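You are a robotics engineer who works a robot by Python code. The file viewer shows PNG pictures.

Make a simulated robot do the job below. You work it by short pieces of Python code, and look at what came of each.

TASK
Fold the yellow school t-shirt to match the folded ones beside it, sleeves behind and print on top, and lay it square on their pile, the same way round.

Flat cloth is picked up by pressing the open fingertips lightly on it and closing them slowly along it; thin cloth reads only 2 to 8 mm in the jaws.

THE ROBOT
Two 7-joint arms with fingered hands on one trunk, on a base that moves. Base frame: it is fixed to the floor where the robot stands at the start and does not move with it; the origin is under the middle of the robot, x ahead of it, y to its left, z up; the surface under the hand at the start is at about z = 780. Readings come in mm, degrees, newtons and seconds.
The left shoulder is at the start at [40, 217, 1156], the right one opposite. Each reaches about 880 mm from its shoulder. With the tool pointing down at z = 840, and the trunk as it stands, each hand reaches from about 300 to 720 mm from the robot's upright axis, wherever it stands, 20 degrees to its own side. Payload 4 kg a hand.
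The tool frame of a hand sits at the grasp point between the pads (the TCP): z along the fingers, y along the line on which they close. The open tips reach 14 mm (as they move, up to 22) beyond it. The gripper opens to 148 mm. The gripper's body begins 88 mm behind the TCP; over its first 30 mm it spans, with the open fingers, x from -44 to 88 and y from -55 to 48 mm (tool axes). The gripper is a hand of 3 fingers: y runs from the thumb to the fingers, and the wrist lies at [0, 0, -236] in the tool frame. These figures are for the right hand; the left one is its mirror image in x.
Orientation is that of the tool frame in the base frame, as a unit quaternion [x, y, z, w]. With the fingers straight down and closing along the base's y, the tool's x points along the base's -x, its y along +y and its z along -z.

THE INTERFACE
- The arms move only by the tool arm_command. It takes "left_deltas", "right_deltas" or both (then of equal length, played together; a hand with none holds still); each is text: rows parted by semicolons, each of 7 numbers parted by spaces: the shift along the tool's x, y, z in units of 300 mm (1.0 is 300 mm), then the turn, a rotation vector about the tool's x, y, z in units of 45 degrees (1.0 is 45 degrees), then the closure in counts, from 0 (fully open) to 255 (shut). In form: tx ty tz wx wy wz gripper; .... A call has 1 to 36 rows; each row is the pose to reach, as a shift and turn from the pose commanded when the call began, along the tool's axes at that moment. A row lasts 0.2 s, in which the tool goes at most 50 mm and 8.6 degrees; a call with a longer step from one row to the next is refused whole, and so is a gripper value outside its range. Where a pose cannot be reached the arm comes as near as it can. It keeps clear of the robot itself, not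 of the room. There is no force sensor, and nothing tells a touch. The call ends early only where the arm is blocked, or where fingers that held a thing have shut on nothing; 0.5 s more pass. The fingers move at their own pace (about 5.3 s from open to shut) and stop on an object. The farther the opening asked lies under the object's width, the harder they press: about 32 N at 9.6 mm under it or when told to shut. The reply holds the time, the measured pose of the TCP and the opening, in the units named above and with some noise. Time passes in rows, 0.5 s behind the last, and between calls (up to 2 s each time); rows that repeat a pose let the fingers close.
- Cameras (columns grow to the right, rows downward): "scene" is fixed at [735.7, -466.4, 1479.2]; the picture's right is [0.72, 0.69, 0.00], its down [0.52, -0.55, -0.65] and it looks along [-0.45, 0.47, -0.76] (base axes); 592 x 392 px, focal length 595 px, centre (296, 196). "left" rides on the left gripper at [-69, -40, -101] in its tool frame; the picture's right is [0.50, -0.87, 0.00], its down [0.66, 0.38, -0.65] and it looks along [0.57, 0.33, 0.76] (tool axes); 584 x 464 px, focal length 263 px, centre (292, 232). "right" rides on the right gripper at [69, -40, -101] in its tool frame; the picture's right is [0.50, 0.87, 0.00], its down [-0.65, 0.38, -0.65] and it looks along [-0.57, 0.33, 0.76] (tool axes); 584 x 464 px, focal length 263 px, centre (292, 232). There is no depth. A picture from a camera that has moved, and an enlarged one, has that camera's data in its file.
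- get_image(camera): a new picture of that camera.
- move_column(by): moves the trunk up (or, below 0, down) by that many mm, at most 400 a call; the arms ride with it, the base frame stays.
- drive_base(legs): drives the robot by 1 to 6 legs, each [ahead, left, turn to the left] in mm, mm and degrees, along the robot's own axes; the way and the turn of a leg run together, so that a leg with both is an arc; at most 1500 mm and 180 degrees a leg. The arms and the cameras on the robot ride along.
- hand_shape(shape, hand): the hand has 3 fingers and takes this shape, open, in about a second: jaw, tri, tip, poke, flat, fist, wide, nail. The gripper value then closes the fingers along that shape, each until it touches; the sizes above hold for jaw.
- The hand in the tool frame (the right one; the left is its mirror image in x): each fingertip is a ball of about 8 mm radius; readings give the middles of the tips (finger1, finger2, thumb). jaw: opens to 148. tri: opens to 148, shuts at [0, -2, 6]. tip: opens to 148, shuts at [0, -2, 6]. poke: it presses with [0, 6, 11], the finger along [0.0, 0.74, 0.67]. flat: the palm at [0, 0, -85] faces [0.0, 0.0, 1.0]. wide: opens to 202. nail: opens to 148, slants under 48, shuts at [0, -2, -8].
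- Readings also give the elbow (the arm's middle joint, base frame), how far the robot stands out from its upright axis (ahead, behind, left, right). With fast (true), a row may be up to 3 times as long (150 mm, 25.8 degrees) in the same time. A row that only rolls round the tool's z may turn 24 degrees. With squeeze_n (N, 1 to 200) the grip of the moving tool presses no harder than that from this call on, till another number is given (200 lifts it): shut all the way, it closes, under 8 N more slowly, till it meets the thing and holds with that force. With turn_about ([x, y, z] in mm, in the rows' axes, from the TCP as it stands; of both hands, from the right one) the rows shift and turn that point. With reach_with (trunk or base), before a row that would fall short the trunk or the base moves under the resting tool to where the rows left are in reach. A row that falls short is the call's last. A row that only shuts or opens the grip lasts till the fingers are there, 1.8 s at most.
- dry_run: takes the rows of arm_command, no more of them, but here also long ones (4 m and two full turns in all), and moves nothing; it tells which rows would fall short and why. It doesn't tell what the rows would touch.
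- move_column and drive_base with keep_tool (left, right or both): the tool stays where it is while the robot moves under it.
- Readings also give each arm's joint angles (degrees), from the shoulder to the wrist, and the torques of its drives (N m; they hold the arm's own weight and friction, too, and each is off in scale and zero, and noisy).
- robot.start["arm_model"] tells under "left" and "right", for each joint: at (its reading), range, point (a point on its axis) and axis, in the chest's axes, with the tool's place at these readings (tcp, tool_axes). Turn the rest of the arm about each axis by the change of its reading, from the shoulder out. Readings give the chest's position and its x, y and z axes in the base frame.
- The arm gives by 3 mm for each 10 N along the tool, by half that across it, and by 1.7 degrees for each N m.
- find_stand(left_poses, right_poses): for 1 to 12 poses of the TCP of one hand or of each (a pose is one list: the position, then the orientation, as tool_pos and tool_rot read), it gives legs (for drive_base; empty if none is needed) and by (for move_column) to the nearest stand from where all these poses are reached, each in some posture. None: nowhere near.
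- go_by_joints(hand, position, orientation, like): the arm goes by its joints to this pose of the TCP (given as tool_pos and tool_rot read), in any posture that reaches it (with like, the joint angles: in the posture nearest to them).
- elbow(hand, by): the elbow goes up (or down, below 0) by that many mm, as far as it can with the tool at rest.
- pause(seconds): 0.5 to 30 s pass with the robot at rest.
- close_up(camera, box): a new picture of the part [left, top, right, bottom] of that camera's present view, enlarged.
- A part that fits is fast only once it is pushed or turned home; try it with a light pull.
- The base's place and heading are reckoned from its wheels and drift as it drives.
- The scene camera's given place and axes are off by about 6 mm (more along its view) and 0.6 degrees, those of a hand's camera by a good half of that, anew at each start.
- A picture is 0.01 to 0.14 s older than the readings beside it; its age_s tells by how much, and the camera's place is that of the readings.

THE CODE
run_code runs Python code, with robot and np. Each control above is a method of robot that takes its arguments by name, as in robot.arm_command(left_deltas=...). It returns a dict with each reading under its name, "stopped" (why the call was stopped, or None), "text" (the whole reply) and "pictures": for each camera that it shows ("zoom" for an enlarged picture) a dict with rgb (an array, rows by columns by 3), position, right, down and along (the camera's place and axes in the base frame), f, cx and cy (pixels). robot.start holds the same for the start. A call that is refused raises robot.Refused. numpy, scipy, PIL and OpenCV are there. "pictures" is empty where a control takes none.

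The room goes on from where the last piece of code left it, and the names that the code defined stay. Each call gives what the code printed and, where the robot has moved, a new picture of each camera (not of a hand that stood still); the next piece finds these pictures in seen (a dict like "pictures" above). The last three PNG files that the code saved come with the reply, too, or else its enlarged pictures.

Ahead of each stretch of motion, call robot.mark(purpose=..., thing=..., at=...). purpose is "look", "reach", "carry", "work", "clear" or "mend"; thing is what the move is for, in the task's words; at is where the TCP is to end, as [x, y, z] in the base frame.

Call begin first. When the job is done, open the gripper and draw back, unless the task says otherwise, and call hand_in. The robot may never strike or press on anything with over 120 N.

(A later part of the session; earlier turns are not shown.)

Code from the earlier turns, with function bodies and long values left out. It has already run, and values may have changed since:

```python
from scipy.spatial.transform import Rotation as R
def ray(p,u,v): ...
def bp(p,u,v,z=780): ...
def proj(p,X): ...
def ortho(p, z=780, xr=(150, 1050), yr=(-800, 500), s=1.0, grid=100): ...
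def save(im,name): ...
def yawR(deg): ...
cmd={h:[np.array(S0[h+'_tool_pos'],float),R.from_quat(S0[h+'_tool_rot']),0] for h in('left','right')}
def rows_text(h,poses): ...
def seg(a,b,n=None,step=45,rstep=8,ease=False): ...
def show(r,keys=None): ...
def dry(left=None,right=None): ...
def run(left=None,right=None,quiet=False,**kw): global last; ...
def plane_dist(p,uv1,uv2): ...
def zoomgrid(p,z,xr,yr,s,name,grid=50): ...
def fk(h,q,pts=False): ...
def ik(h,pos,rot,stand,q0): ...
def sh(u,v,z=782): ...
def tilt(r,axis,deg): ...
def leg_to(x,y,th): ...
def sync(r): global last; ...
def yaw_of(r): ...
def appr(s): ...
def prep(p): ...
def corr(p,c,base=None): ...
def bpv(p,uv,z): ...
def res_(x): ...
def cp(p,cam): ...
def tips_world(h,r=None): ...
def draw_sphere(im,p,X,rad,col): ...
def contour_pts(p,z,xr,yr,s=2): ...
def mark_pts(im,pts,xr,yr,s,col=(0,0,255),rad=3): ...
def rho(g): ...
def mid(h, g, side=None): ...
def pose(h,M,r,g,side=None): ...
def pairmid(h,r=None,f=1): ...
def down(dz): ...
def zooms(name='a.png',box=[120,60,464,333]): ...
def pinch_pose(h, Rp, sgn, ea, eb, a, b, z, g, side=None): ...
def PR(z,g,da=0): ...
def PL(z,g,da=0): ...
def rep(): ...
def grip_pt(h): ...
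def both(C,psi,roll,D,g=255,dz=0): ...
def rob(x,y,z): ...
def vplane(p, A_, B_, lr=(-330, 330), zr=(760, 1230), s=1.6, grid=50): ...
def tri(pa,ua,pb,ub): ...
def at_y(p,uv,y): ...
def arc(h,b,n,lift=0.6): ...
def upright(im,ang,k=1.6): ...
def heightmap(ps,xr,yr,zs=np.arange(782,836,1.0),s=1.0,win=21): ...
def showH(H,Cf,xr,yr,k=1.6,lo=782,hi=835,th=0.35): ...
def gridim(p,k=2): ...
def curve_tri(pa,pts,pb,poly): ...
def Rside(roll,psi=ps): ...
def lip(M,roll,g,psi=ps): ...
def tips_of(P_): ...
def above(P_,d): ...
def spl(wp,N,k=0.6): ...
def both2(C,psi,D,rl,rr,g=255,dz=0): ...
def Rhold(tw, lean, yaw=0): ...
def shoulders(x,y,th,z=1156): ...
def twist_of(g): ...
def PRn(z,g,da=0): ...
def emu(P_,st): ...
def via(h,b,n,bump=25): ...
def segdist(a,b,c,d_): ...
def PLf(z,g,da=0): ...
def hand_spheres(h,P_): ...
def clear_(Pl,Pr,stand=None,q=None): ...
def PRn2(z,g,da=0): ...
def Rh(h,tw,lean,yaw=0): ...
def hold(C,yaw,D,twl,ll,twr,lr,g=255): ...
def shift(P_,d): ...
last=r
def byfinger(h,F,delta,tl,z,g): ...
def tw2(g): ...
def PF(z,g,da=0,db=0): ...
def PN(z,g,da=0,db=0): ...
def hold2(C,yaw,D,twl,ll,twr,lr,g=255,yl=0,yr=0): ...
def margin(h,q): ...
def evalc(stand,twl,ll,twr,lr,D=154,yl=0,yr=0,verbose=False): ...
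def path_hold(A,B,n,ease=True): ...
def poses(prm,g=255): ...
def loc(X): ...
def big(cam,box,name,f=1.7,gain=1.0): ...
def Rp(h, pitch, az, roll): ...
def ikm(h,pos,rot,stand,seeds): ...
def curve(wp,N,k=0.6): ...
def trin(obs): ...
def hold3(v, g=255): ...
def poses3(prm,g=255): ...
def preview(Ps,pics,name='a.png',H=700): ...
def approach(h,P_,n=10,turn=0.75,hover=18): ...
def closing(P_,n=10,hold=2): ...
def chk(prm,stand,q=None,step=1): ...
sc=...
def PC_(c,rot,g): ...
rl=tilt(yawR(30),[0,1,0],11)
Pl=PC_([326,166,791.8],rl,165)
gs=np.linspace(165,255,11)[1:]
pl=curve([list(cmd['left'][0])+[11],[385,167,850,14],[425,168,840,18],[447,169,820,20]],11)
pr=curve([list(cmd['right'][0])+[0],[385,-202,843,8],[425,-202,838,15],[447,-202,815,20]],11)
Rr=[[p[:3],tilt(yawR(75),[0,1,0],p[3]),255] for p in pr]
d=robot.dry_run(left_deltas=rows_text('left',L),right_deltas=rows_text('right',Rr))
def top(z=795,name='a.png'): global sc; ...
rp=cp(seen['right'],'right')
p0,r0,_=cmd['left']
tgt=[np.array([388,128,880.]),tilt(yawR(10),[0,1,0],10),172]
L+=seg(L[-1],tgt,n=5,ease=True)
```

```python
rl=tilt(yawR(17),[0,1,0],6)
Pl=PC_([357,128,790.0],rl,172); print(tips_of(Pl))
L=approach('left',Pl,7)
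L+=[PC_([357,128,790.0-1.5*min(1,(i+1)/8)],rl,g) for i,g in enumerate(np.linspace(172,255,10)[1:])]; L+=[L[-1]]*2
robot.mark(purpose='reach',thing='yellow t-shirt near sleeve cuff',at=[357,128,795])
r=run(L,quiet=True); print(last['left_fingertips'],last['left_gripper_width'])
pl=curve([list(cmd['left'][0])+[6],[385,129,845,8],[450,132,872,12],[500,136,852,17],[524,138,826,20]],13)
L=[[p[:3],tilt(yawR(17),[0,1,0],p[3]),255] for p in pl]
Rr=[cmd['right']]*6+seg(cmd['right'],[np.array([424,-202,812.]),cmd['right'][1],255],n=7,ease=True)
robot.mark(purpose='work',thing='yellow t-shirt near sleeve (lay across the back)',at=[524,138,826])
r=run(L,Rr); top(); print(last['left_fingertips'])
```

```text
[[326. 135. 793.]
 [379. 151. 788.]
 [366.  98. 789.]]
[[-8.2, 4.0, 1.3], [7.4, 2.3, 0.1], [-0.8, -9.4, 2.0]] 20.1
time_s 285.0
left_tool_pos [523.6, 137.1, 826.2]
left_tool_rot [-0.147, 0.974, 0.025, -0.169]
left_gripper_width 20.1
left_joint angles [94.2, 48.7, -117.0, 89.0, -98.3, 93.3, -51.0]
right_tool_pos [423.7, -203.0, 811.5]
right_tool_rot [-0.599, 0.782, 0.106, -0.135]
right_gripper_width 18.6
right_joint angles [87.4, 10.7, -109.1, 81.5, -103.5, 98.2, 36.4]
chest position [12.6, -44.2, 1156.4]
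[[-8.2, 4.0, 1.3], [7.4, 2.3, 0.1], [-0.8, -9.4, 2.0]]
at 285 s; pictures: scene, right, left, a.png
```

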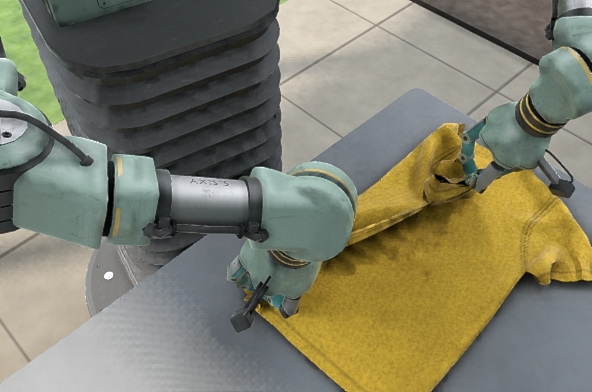

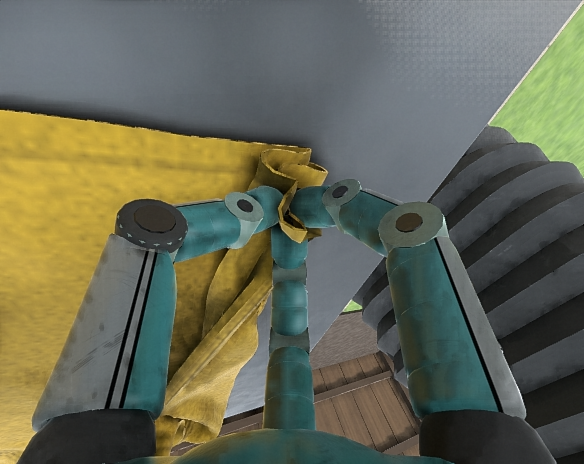

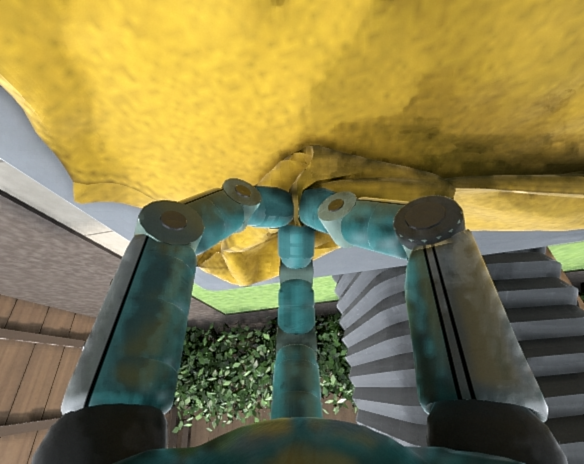

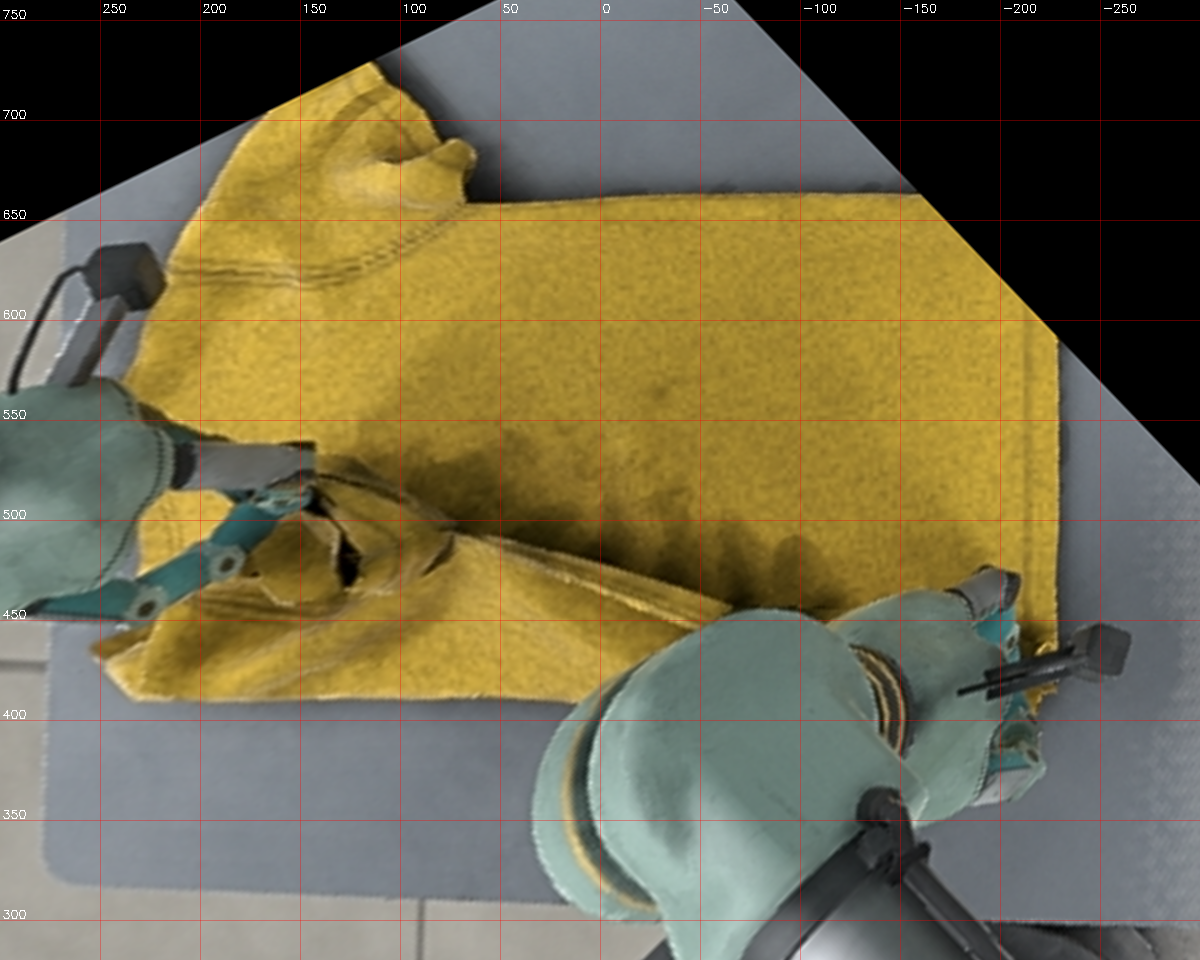

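```python
pl=curve([list(cmd['left'][0])+[20],[480,138,872,16],[425,139,893,12],[380,140,886,8]],10)
pr=curve([list(cmd['right'][0])+[20],[412,-203,826,15],[390,-204,826,9],[370,-204,812,4]],10)
L=[[p[:3],tilt(yawR(17),[0,1,0],p[3]),255] for p in pl]
Rr=[[p[:3],tilt(yawR(75),[0,1,0],p[3]),255] for p in pr]
robot.mark(purpose='mend',thing='yellow t-shirt near side (re-lay the crease further out)',at=[380,140,886])
r=run(L,Rr); top()
S2=big('scene',[290,60,500,260],'b.png',f=2.0,gain=1.2)
```

```text
time_s 287.9
left_tool_pos [379.4, 138.7, 886.9]
left_tool_rot [-0.148, 0.986, 0.01, -0.071]
left_gripper_width 20.1
left_joint angles [104.2, 63.8, -115.9, 136.3, -114.3, 91.7, -14.6]
right_tool_pos [369.8, -204.9, 811.6]
right_tool_rot [-0.607, 0.794, 0.023, -0.03]
right_gripper_width 18.6
right_joint angles [87.6, 20.5, -108.2, 111.9, -121.2, 88.3, 65.3]
chest position [11.5, -44.1, 1156.8]
at 288 s; pictures: scene, right, left, a.png, b.png
```

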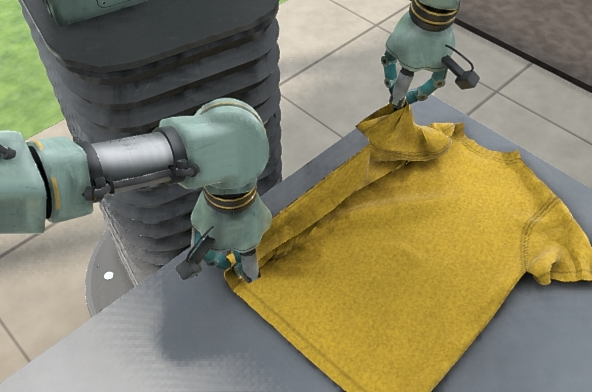

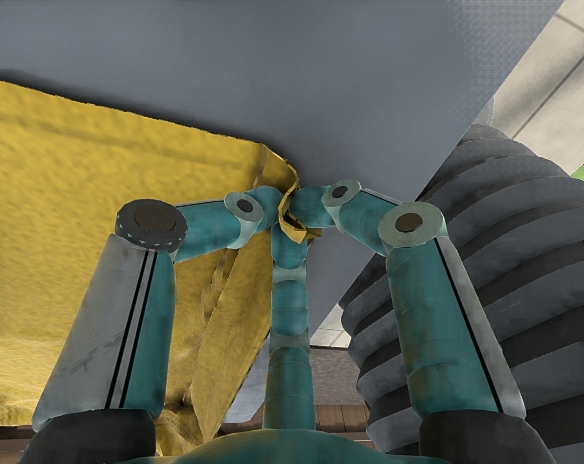

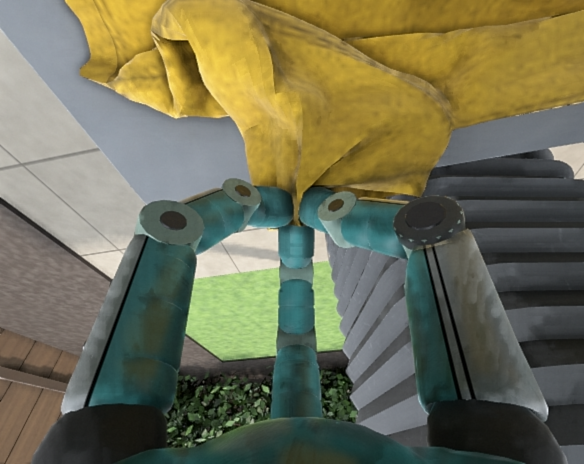

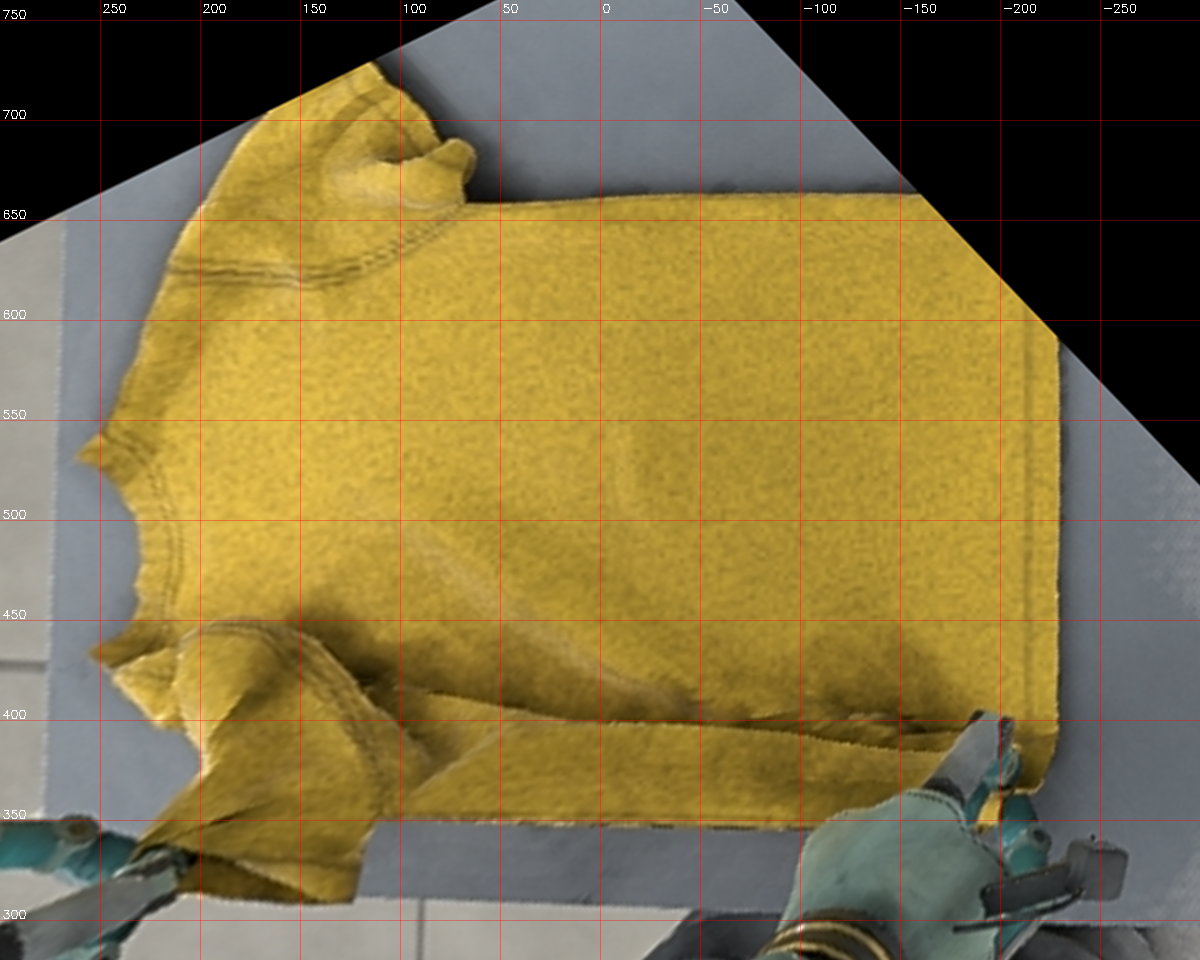

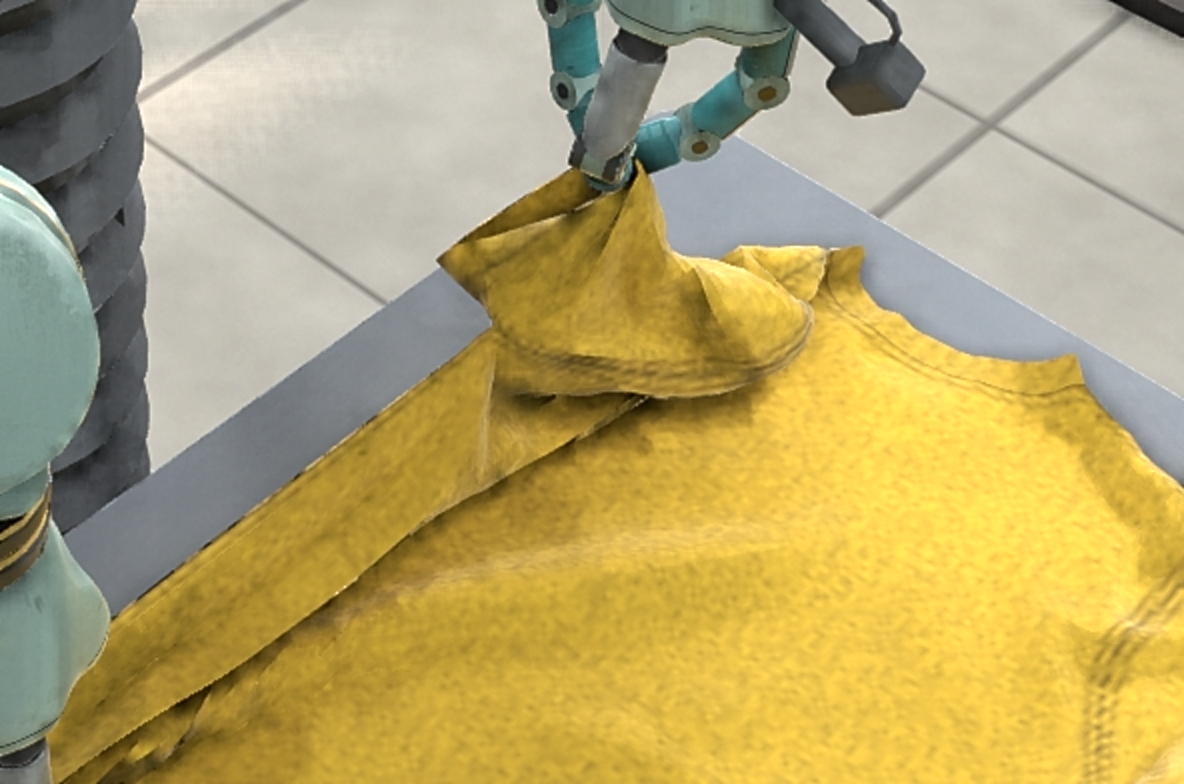

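```python
pl=curve([list(cmd['left'][0])+[8],[366,124,905,12],[352,114,916,16]],6)
pr=curve([list(cmd['right'][0])+[4],[366,-205,818,4]],6)
L=[[p[:3],tilt(yawR(17),[0,1,0],p[3]),255] for p in pl]
Rr=[[p[:3],tilt(yawR(75),[0,1,0],p[3]),255] for p in pr]
d=robot.dry_run(left_deltas=rows_text('left',L),right_deltas=rows_text('right',Rr)); print(d['text'])
if 'every row is in reach' in d['text']:
    robot.mark(purpose='mend',thing='yellow t-shirt near side (re-lay the crease further out)',at=[352,114,916])
    r=run(L,Rr); top()
    S2=big('scene',[290,60,500,260],'b.png',f=2.0,gain=1.2)
```

```text
every row is in reach
left fingertips at the last pose, as now bent (base frame): [[358.0, 119.0, 913.0], [345.0, 114.0, 918.0], [354.0, 103.0, 913.0]]
right fingertips at the last pose, as now bent (base frame): [[359.0, -213.0, 816.0], [363.0, -198.0, 817.0], [376.0, -209.0, 815.0]]
time_s 290.0
left_tool_pos [351.5, 113.1, 916.1]
left_tool_rot [-0.148, 0.979, 0.021, -0.136]
left_gripper_width 20.1
left_joint angles [104.8, 59.4, -111.5, 135.6, -103.4, 94.4, -13.6]
right_tool_pos [365.7, -205.9, 817.2]
right_tool_rot [-0.608, 0.793, 0.023, -0.03]
right_gripper_width 18.6
right_joint angles [88.2, 20.9, -107.9, 113.3, -121.1, 88.8, 65.9]
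chest position [11.7, -44.3, 1156.8]
at 291 s; pictures: scene, right, left, a.png, b.png
```

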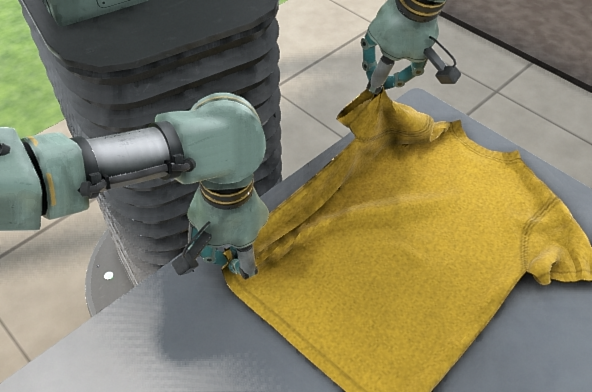

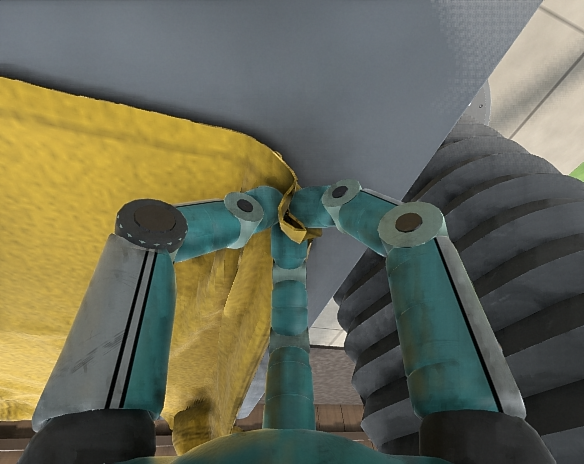

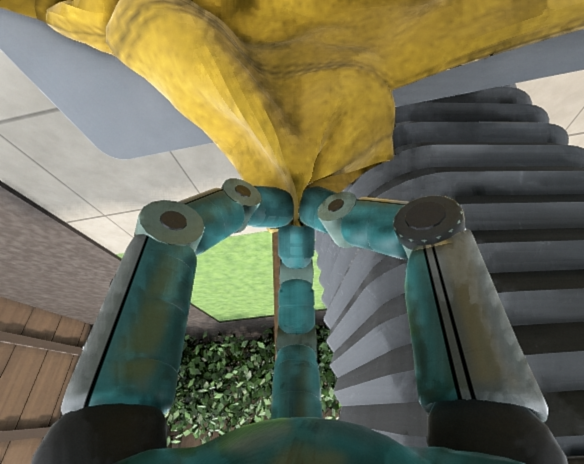

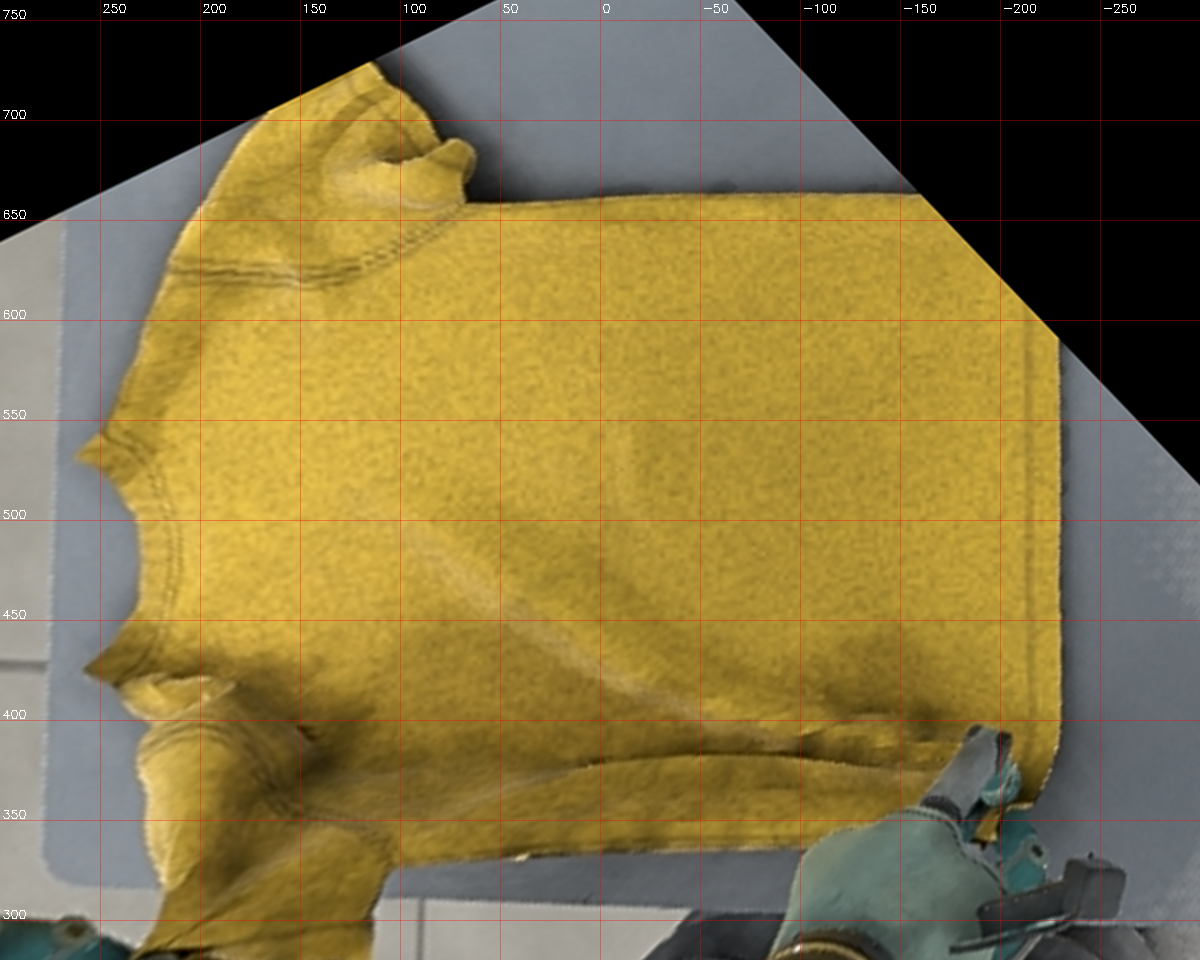

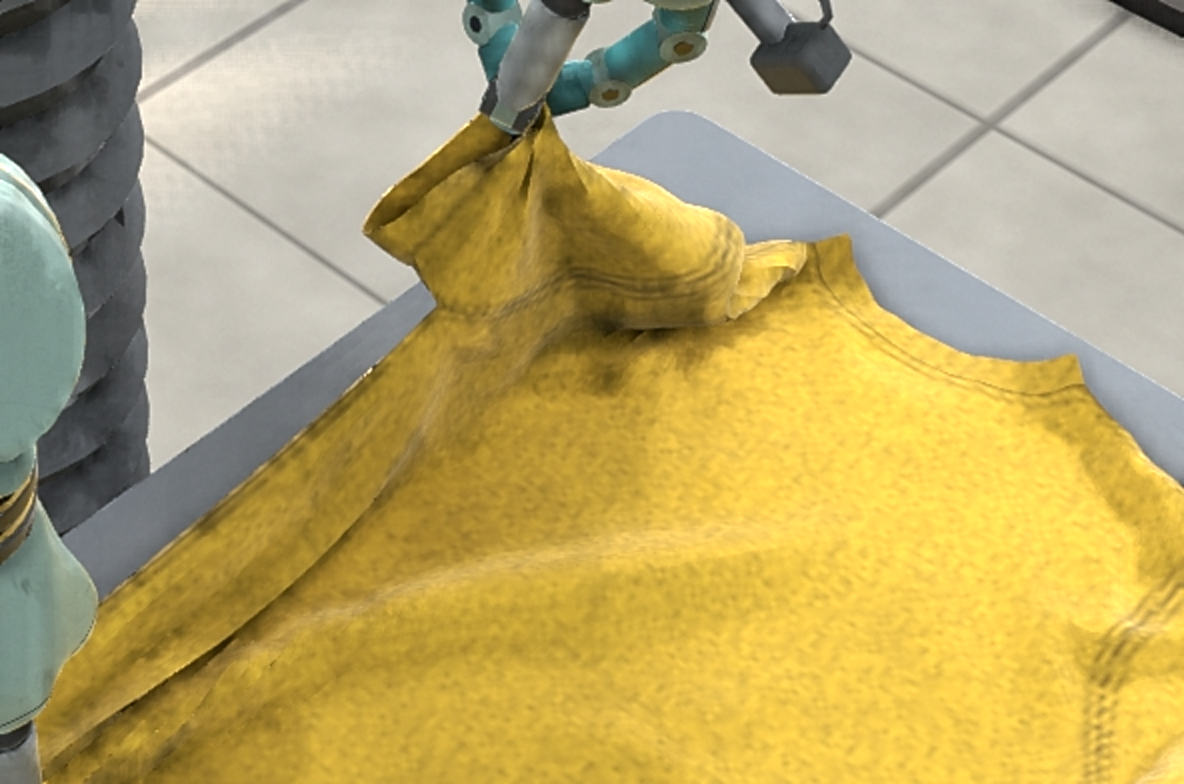

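```python
pl=np.vstack([curve([list(cmd['left'][0])+[16],[326,102,906,22]],4),curve([[326,102,906,22],[385,108,908,20],[445,111,876,20],[484,112,826,20]],13)])
pr=np.vstack([curve([list(cmd['right'][0])+[4],[362,-205,814,4]],4),curve([[362,-205,814,4],[380,-204,826,9],[400,-203,824,15],[413,-203,812,20]],13)])
L=[[p[:3],tilt(yawR(17),[0,1,0],p[3]),255] for p in pl]
Rr=[[p[:3],tilt(yawR(75),[0,1,0],p[3]),255] for p in pr]
d=robot.dry_run(left_deltas=rows_text('left',L),right_deltas=rows_text('right',Rr)); print(d['text'])
if 'every row is in reach' in d['text']:
    robot.mark(purpose='work',thing='yellow t-shirt near side (fold behind)',at=[484,112,826])
    r=run(L,Rr); top()
    S2=big('scene',[290,60,500,260],'b.png',f=2.0,gain=1.2)
    rp=cp(robot.get_image(camera='right')['pictures']['right'],'right')
```

```text
every row is in reach
left fingertips at the last pose, as now bent (base frame): [[490.0, 117.0, 823.0], [477.0, 111.0, 829.0], [486.0, 101.0, 823.0]]
right fingertips at the last pose, as now bent (base frame): [[406.0, -211.0, 812.0], [410.0, -196.0, 811.0], [422.0, -207.0, 806.0]]
time_s 297.6
left_tool_pos [483.8, 110.9, 826.0]
left_tool_rot [-0.146, 0.974, 0.025, -0.169]
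left_gripper_width 20.1
left_joint angles [94.2, 49.0, -116.4, 99.1, -99.4, 90.3, -40.1]
right_tool_pos [412.4, -204.0, 811.4]
right_tool_rot [-0.598, 0.782, 0.105, -0.137]
right_gripper_width 18.6
right_joint angles [87.6, 11.8, -109.2, 84.7, -103.7, 97.7, 38.7]
chest position [12.3, -44.4, 1155.2]
at 298 s; pictures: scene, right, left, a.png, b.png
```

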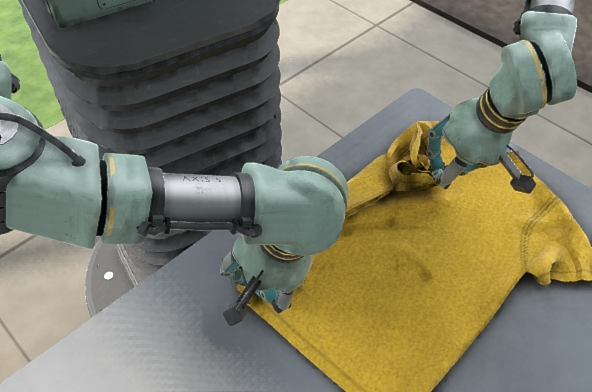

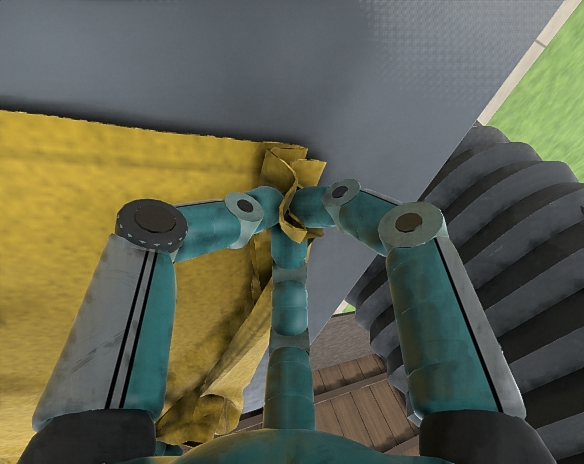

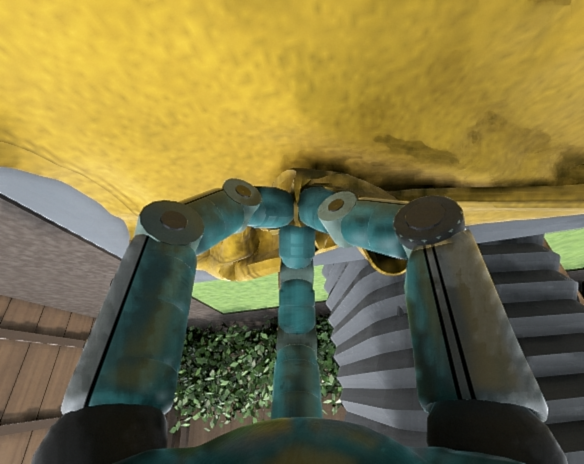

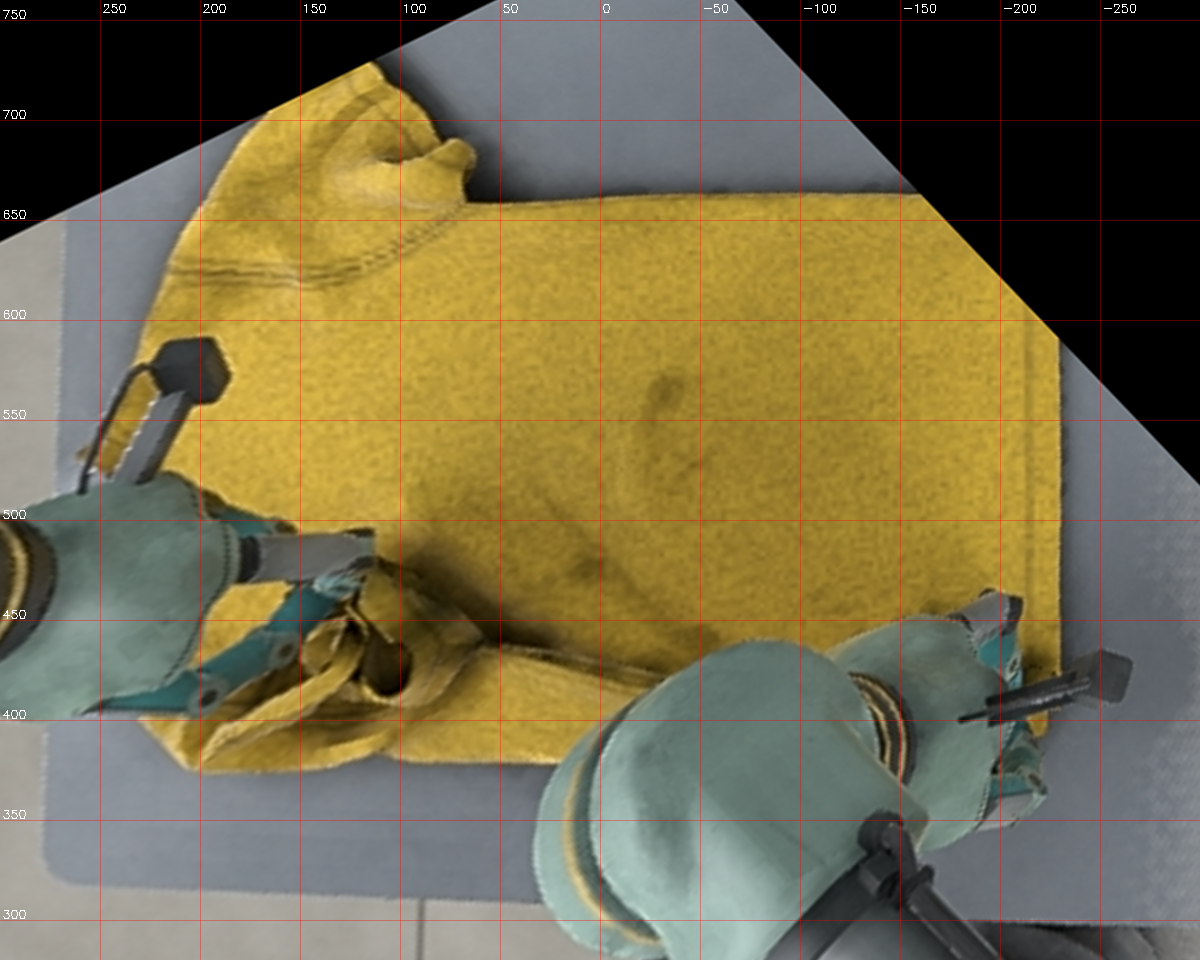

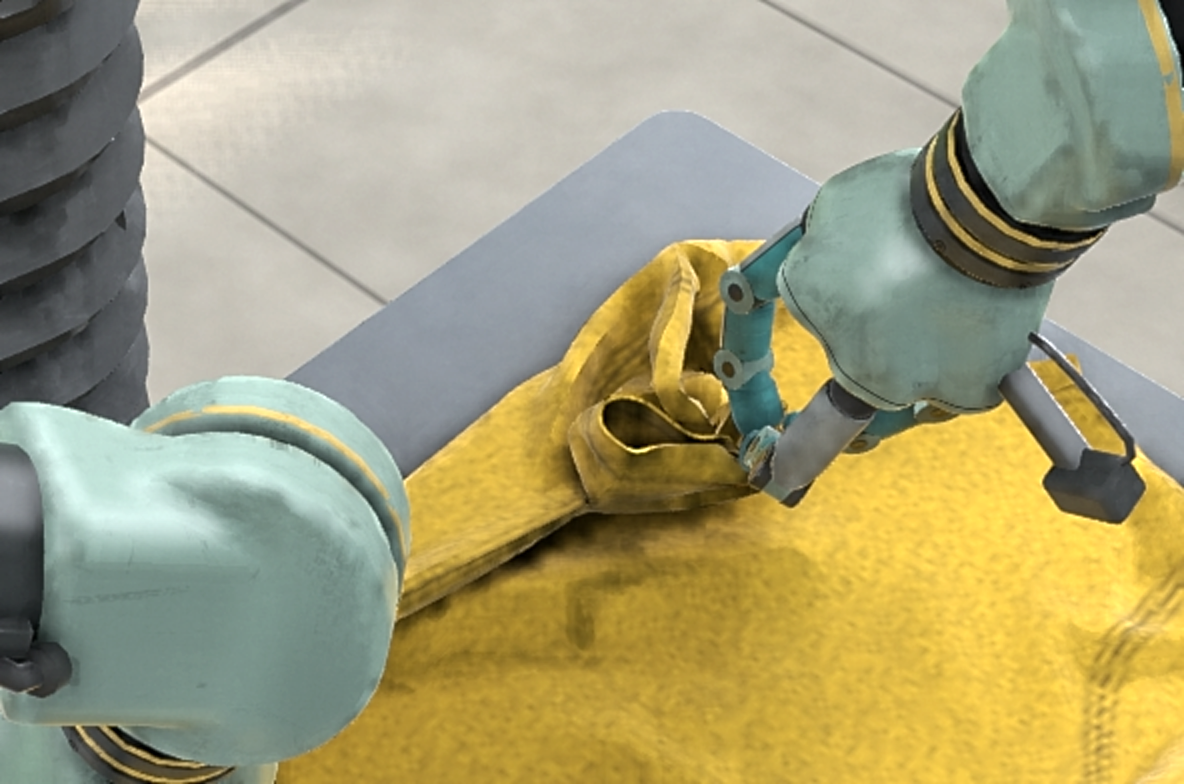

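```python
for z in(786,795): print(z,[bp(rp,u,v,z)[:2].round().tolist() for u,v in[(308,147),(306,157),(265,143),(245,385),(240,410)]])
pl=curve([list(cmd['left'][0])+[20],[503,120,820,36]],5)
pr=curve([list(cmd['right'][0])+[20],[418,-203,810,28]],5)
L=[[p[:3],tilt(yawR(17),[0,1,0],p[3]),255] for p in pl]
Rr=[[p[:3],tilt(yawR(75),[0,1,0],p[3]),255] for p in pr]
d=robot.dry_run(left_deltas=rows_text('left',L),right_deltas=rows_text('right',Rr)); print(d['text'])
if 'every row is in reach' in d['text']:
    robot.mark(purpose='work',thing='yellow t-shirt near side (fold behind)',at=[503,120,820])
    r=run(L,Rr); top()
    rp=cp(robot.get_image(camera='right')['pictures']['right'],'right')
```

```text
786 [[400.0, -228.0], [399.0, -222.0], [423.0, -227.0], [381.0, 118.0], [371.0, 241.0]]
795 [[405.0, -232.0], [405.0, -227.0], [426.0, -231.0], [388.0, 86.0], [378.0, 200.0]]
every row is in reach
left fingertips at the last pose, as now bent (base frame): [[508.0, 125.0, 816.0], [497.0, 119.0, 824.0], [504.0, 109.0, 817.0]]
right fingertips at the last pose, as now bent (base frame): [[411.0, -211.0, 811.0], [415.0, -196.0, 810.0], [426.0, -207.0, 803.0]]
time_s 299.1
left_tool_pos [503.4, 118.4, 820.5]
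left_tool_rot [-0.141, 0.941, 0.045, -0.305]
left_gripper_width 20.1
left_joint angles [90.5, 40.3, -120.1, 74.4, -89.0, 106.2, -66.2]
right_tool_pos [417.8, -204.1, 809.4]
right_tool_rot [-0.589, 0.771, 0.149, -0.19]
right_gripper_width 18.6
right_joint angles [86.7, 7.3, -111.8, 72.5, -98.6, 105.0, 26.7]
chest position [13.0, -44.5, 1155.3]
at 299 s; pictures: scene, right, left, a.png
```

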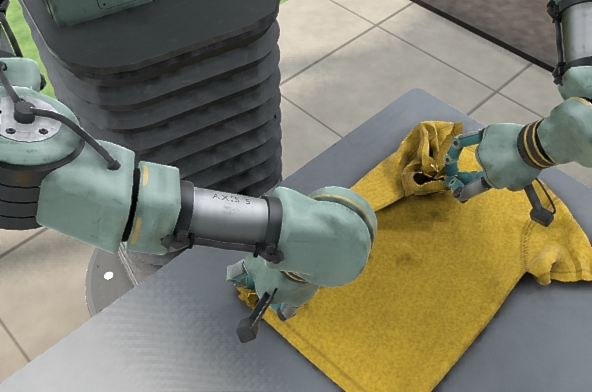

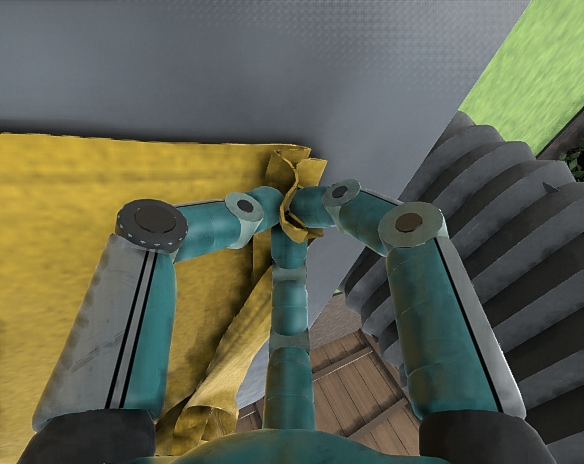

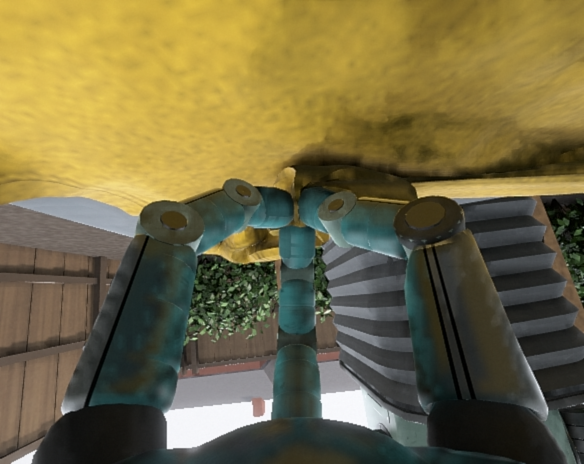

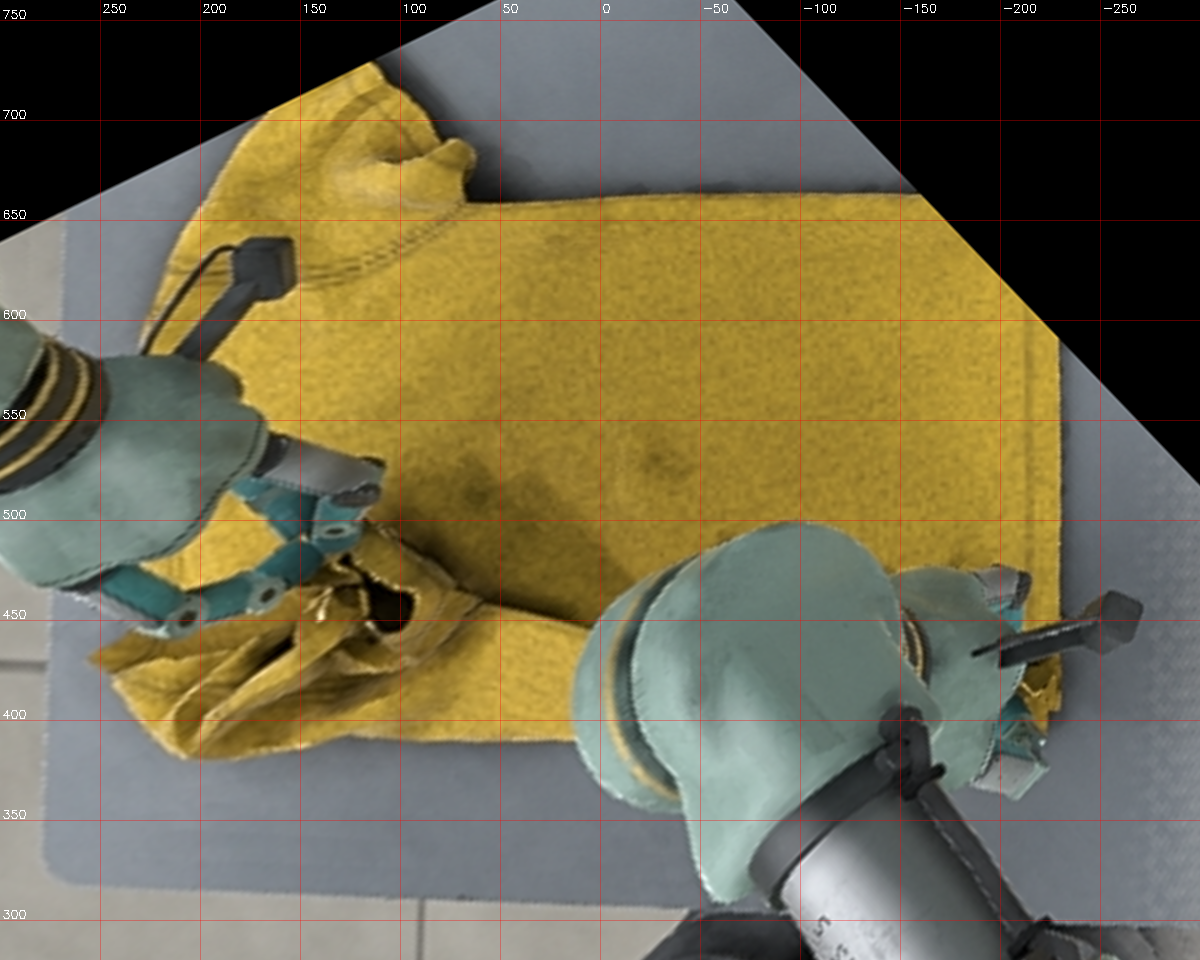

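```python
def way(h,pts):
    # pts: x,y,z (tip centre), yaw, tilt about y, lean to +y, g
    return [PC_(p[:3],R.from_euler('x',-p[5],degrees=True)*tilt(yawR(p[3]),[0,1,0],p[4]),p[6]) for p in pts]
def ctr(h): return cmd[h][0]+cmd[h][1].apply([0,0,6])
cl=ctr('left'); cr=ctr('right'); print(cl,cr)
wl=[[*cl,17,36,0,236],[*cl+[0,0,1],17,33,0,214],[*cl+[2,0,1],17,28,0,200],[*cl+[12,0,1],17,22,0,196],[*cl+[30,0,3],17,16,0,194],[*cl+[54,0,10],18,10,0,190],[*cl+[85,3,30],20,4,0,185],[*cl+[120,8,50],23,-1,0,180],[*cl+[150,13,58],26,-5,0,176],[*cl+[172,17,60],29,-8,0,172],[*cl+[184,20,60],31,-10,0,170],[*cl+[188,21,60],32,-10,0,170]]
wr=[[*cr+[0,0,1],75,27,0,236],[*cr+[0,0,3],75,23,0,214],[*cr+[2,0,4],75,17,0,202],[*cr+[12,0,4],75,12,0,200],[*cr+[30,0,4],75,8,0,198],[*cr+[54,0,6],72,4,0,196],[*cr+[85,0,24],67,0,0,190],[*cr+[122,0,48],61,-4,0,184],[*cr+[160,0,62],55,-8,0,178],[*cr+[190,0,68],50,-11,0,174],[*cr+[208,0,70],46,-13,0,172],[*cr+[214,0,70],45,-13,0,172]]
L=way('left',wl); Rr=way('right',wr)
d=robot.dry_run(left_deltas=rows_text('left',L),right_deltas=rows_text('right',Rr)); print(d['text'])
if 'every row is in reach' in d['text']:
    robot.mark(purpose='reach',thing='yellow t-shirt far sleeve and far hem corner',at=[float(x) for x in L[-1][0].round()])
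    r=run(L,Rr); top()
    lp=cp(robot.get_image(camera='left')['pictures']['left'],'left'); rp=cp(robot.get_image(camera='right')['pictures']['right'],'right')
    save(np.hstack([ortho(lp,792,(560,800),(20,280),2.5,50),ortho(rp,788,(500,740),(-300,-40),2.5,50)]),'b.png')
```

```text
[499.47 120.   815.15] [ 415.18 -203.    804.7 ]
every row is in reach
left fingertips at the last pose, as now bent (base frame): [[691.0, 148.0, 881.0], [680.0, 138.0, 880.0], [692.0, 131.0, 881.0]]
right fingertips at the last pose, as now bent (base frame): [[620.0, -207.0, 876.0], [630.0, -196.0, 880.0], [635.0, -212.0, 880.0]]
time_s 302.0
left_tool_pos [686.5, 140.1, 881.7]
left_tool_rot [-0.274, 0.958, -0.025, 0.083]
left_gripper_width 47.5
left_joint angles [98.5, 46.4, -112.6, 79.3, -111.9, 80.6, -32.2]
right_tool_pos [627.9, -204.1, 879.7]
right_tool_rot [-0.38, 0.918, -0.041, 0.105]
right_gripper_width 47.5
right_joint angles [90.6, 4.0, -100.9, 60.6, -117.1, 83.8, 63.3]
chest position [13.2, -44.1, 1155.3]
at 302 s; pictures: scene, right, left, a.png, b.png
```

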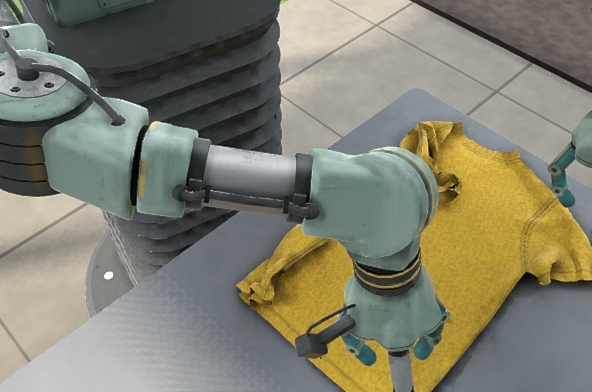

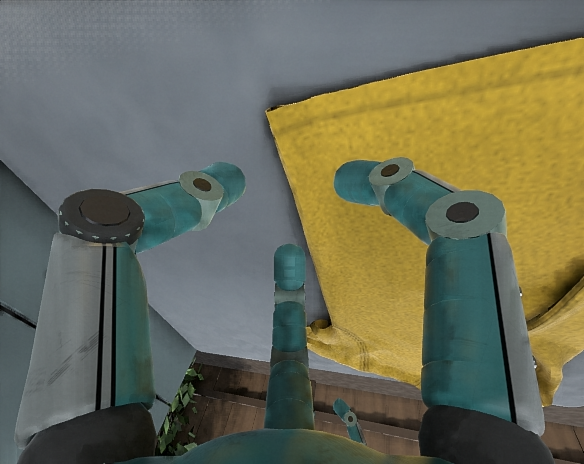

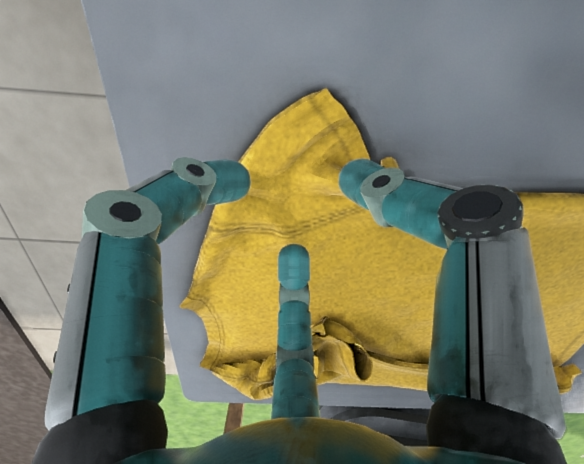

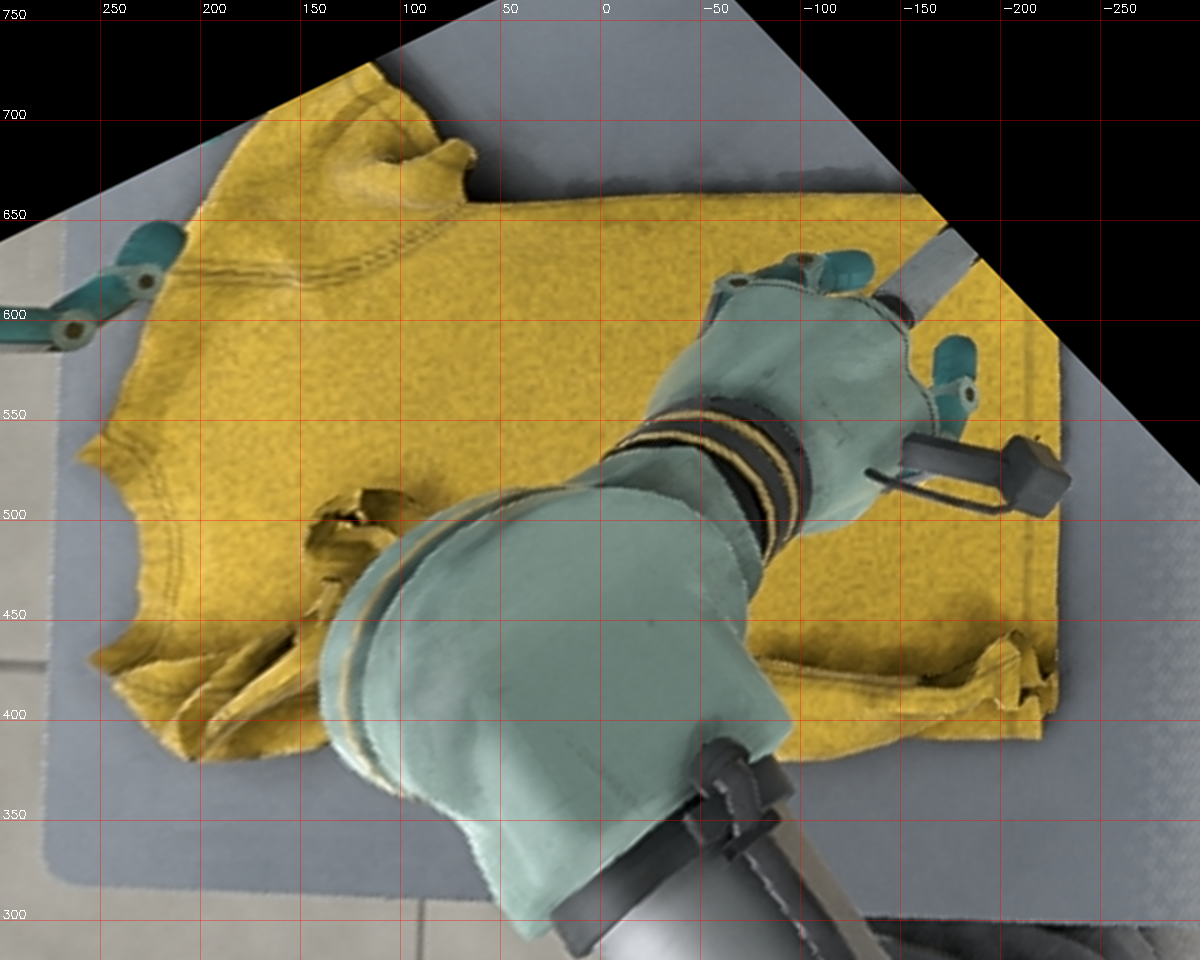

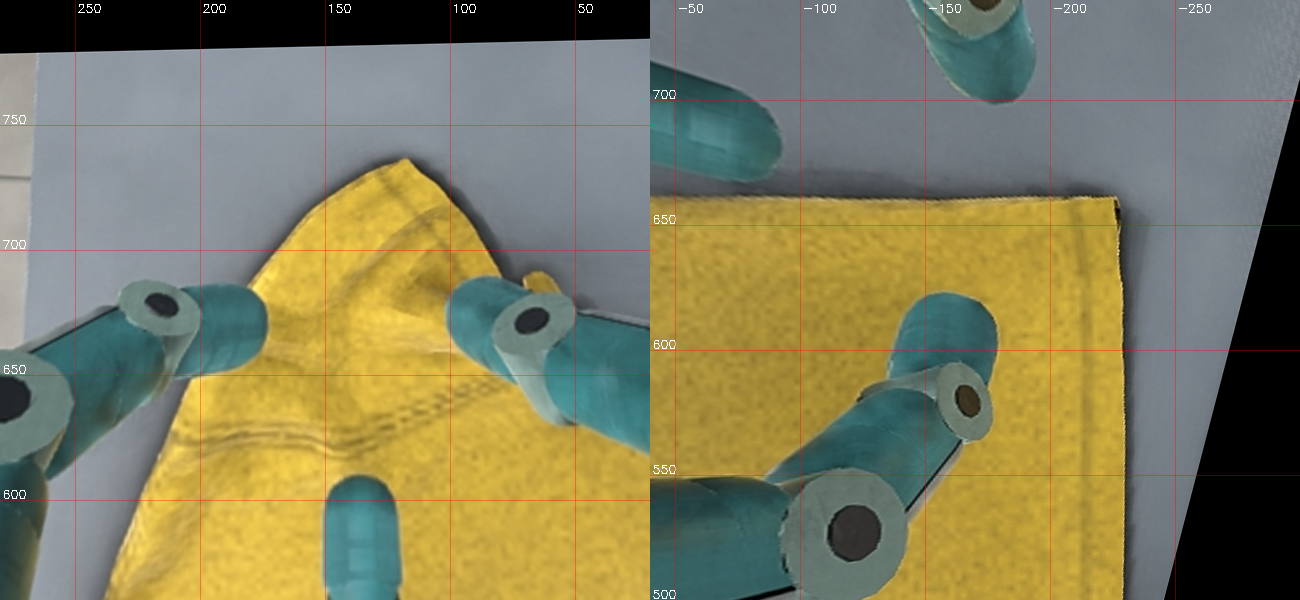

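```python
rl=tilt(yawR(3),[0,1,0],-2); rr_=tilt(yawR(90),[0,1,0],-10)
Pl=PC_([709,138,788.3],rl,170); Pr=PC_([645,-193,790.6],rr_,170); print(tips_of(Pl),tips_of(Pr))
L=approach('left',Pl,9); Rr=approach('right',Pr,9)
for i,g in enumerate(np.linspace(170,255,10)[1:]):
    L.append([Pl[0],rl,g]); Rr.append(PC_([645,-193,790.6-2.2*min(1,(i+1)/8)],rr_,g))
L+=[L[-1]]*2; Rr+=[Rr[-1]]*2
L+=seg(L[-1],shift(L[-1],np.array([-14,1,36.])),n=4,ease=True); Rr+=seg(Rr[-1],shift(Rr[-1],np.array([-8,-1,20.])),n=4,ease=True)
d=robot.dry_run(left_deltas=rows_text('left',L),right_deltas=rows_text('right',Rr)); print(d['text'])
if 'every row is in reach' in d['text']:
    robot.mark(purpose='reach',thing='yellow t-shirt far sleeve and far hem corner',at=[709,138,794])
    r=run(L,Rr); print(last['left_fingertips'],last['right_fingertips'])
```

```text
[[680. 153. 787.]
 [736. 156. 789.]
 [711. 106. 788.]] [[ 629. -221.  788.]
 [ 629. -165.  788.]
 [ 677. -193.  796.]]
every row is in reach
left fingertips at the last pose, as now bent (base frame): [[722.0, 155.0, 825.0], [666.0, 153.0, 824.0], [697.0, 105.0, 825.0]]
right fingertips at the last pose, as now bent (base frame): [[621.0, -223.0, 805.0], [621.0, -168.0, 805.0], [668.0, -195.0, 814.0]]
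time_s 310.3
left_tool_pos [695.3, 137.8, 830.8]
left_tool_rot [-0.028, 0.999, -0.002, 0.018]
left_gripper_width 17.5
left_joint angles [92.1, 39.4, -113.7, 62.7, -102.6, 81.7, -73.0]
right_tool_pos [635.7, -194.7, 813.7]
right_tool_rot [-0.703, 0.706, -0.059, 0.062]
right_gripper_width 19.4
right_joint angles [85.0, -3.0, -105.7, 45.9, -110.9, 79.1, 12.4]
chest position [13.4, -44.2, 1155.3]
[[-6.8, 5.0, 2.5], [8.3, 3.0, 2.0], [0.4, -10.6, 3.3]] [[8.2, 5.0, 1.1], [-8.3, 3.7, 0.6], [0.1, -11.2, 3.2]]
at 310 s; pictures: scene, right, left
```

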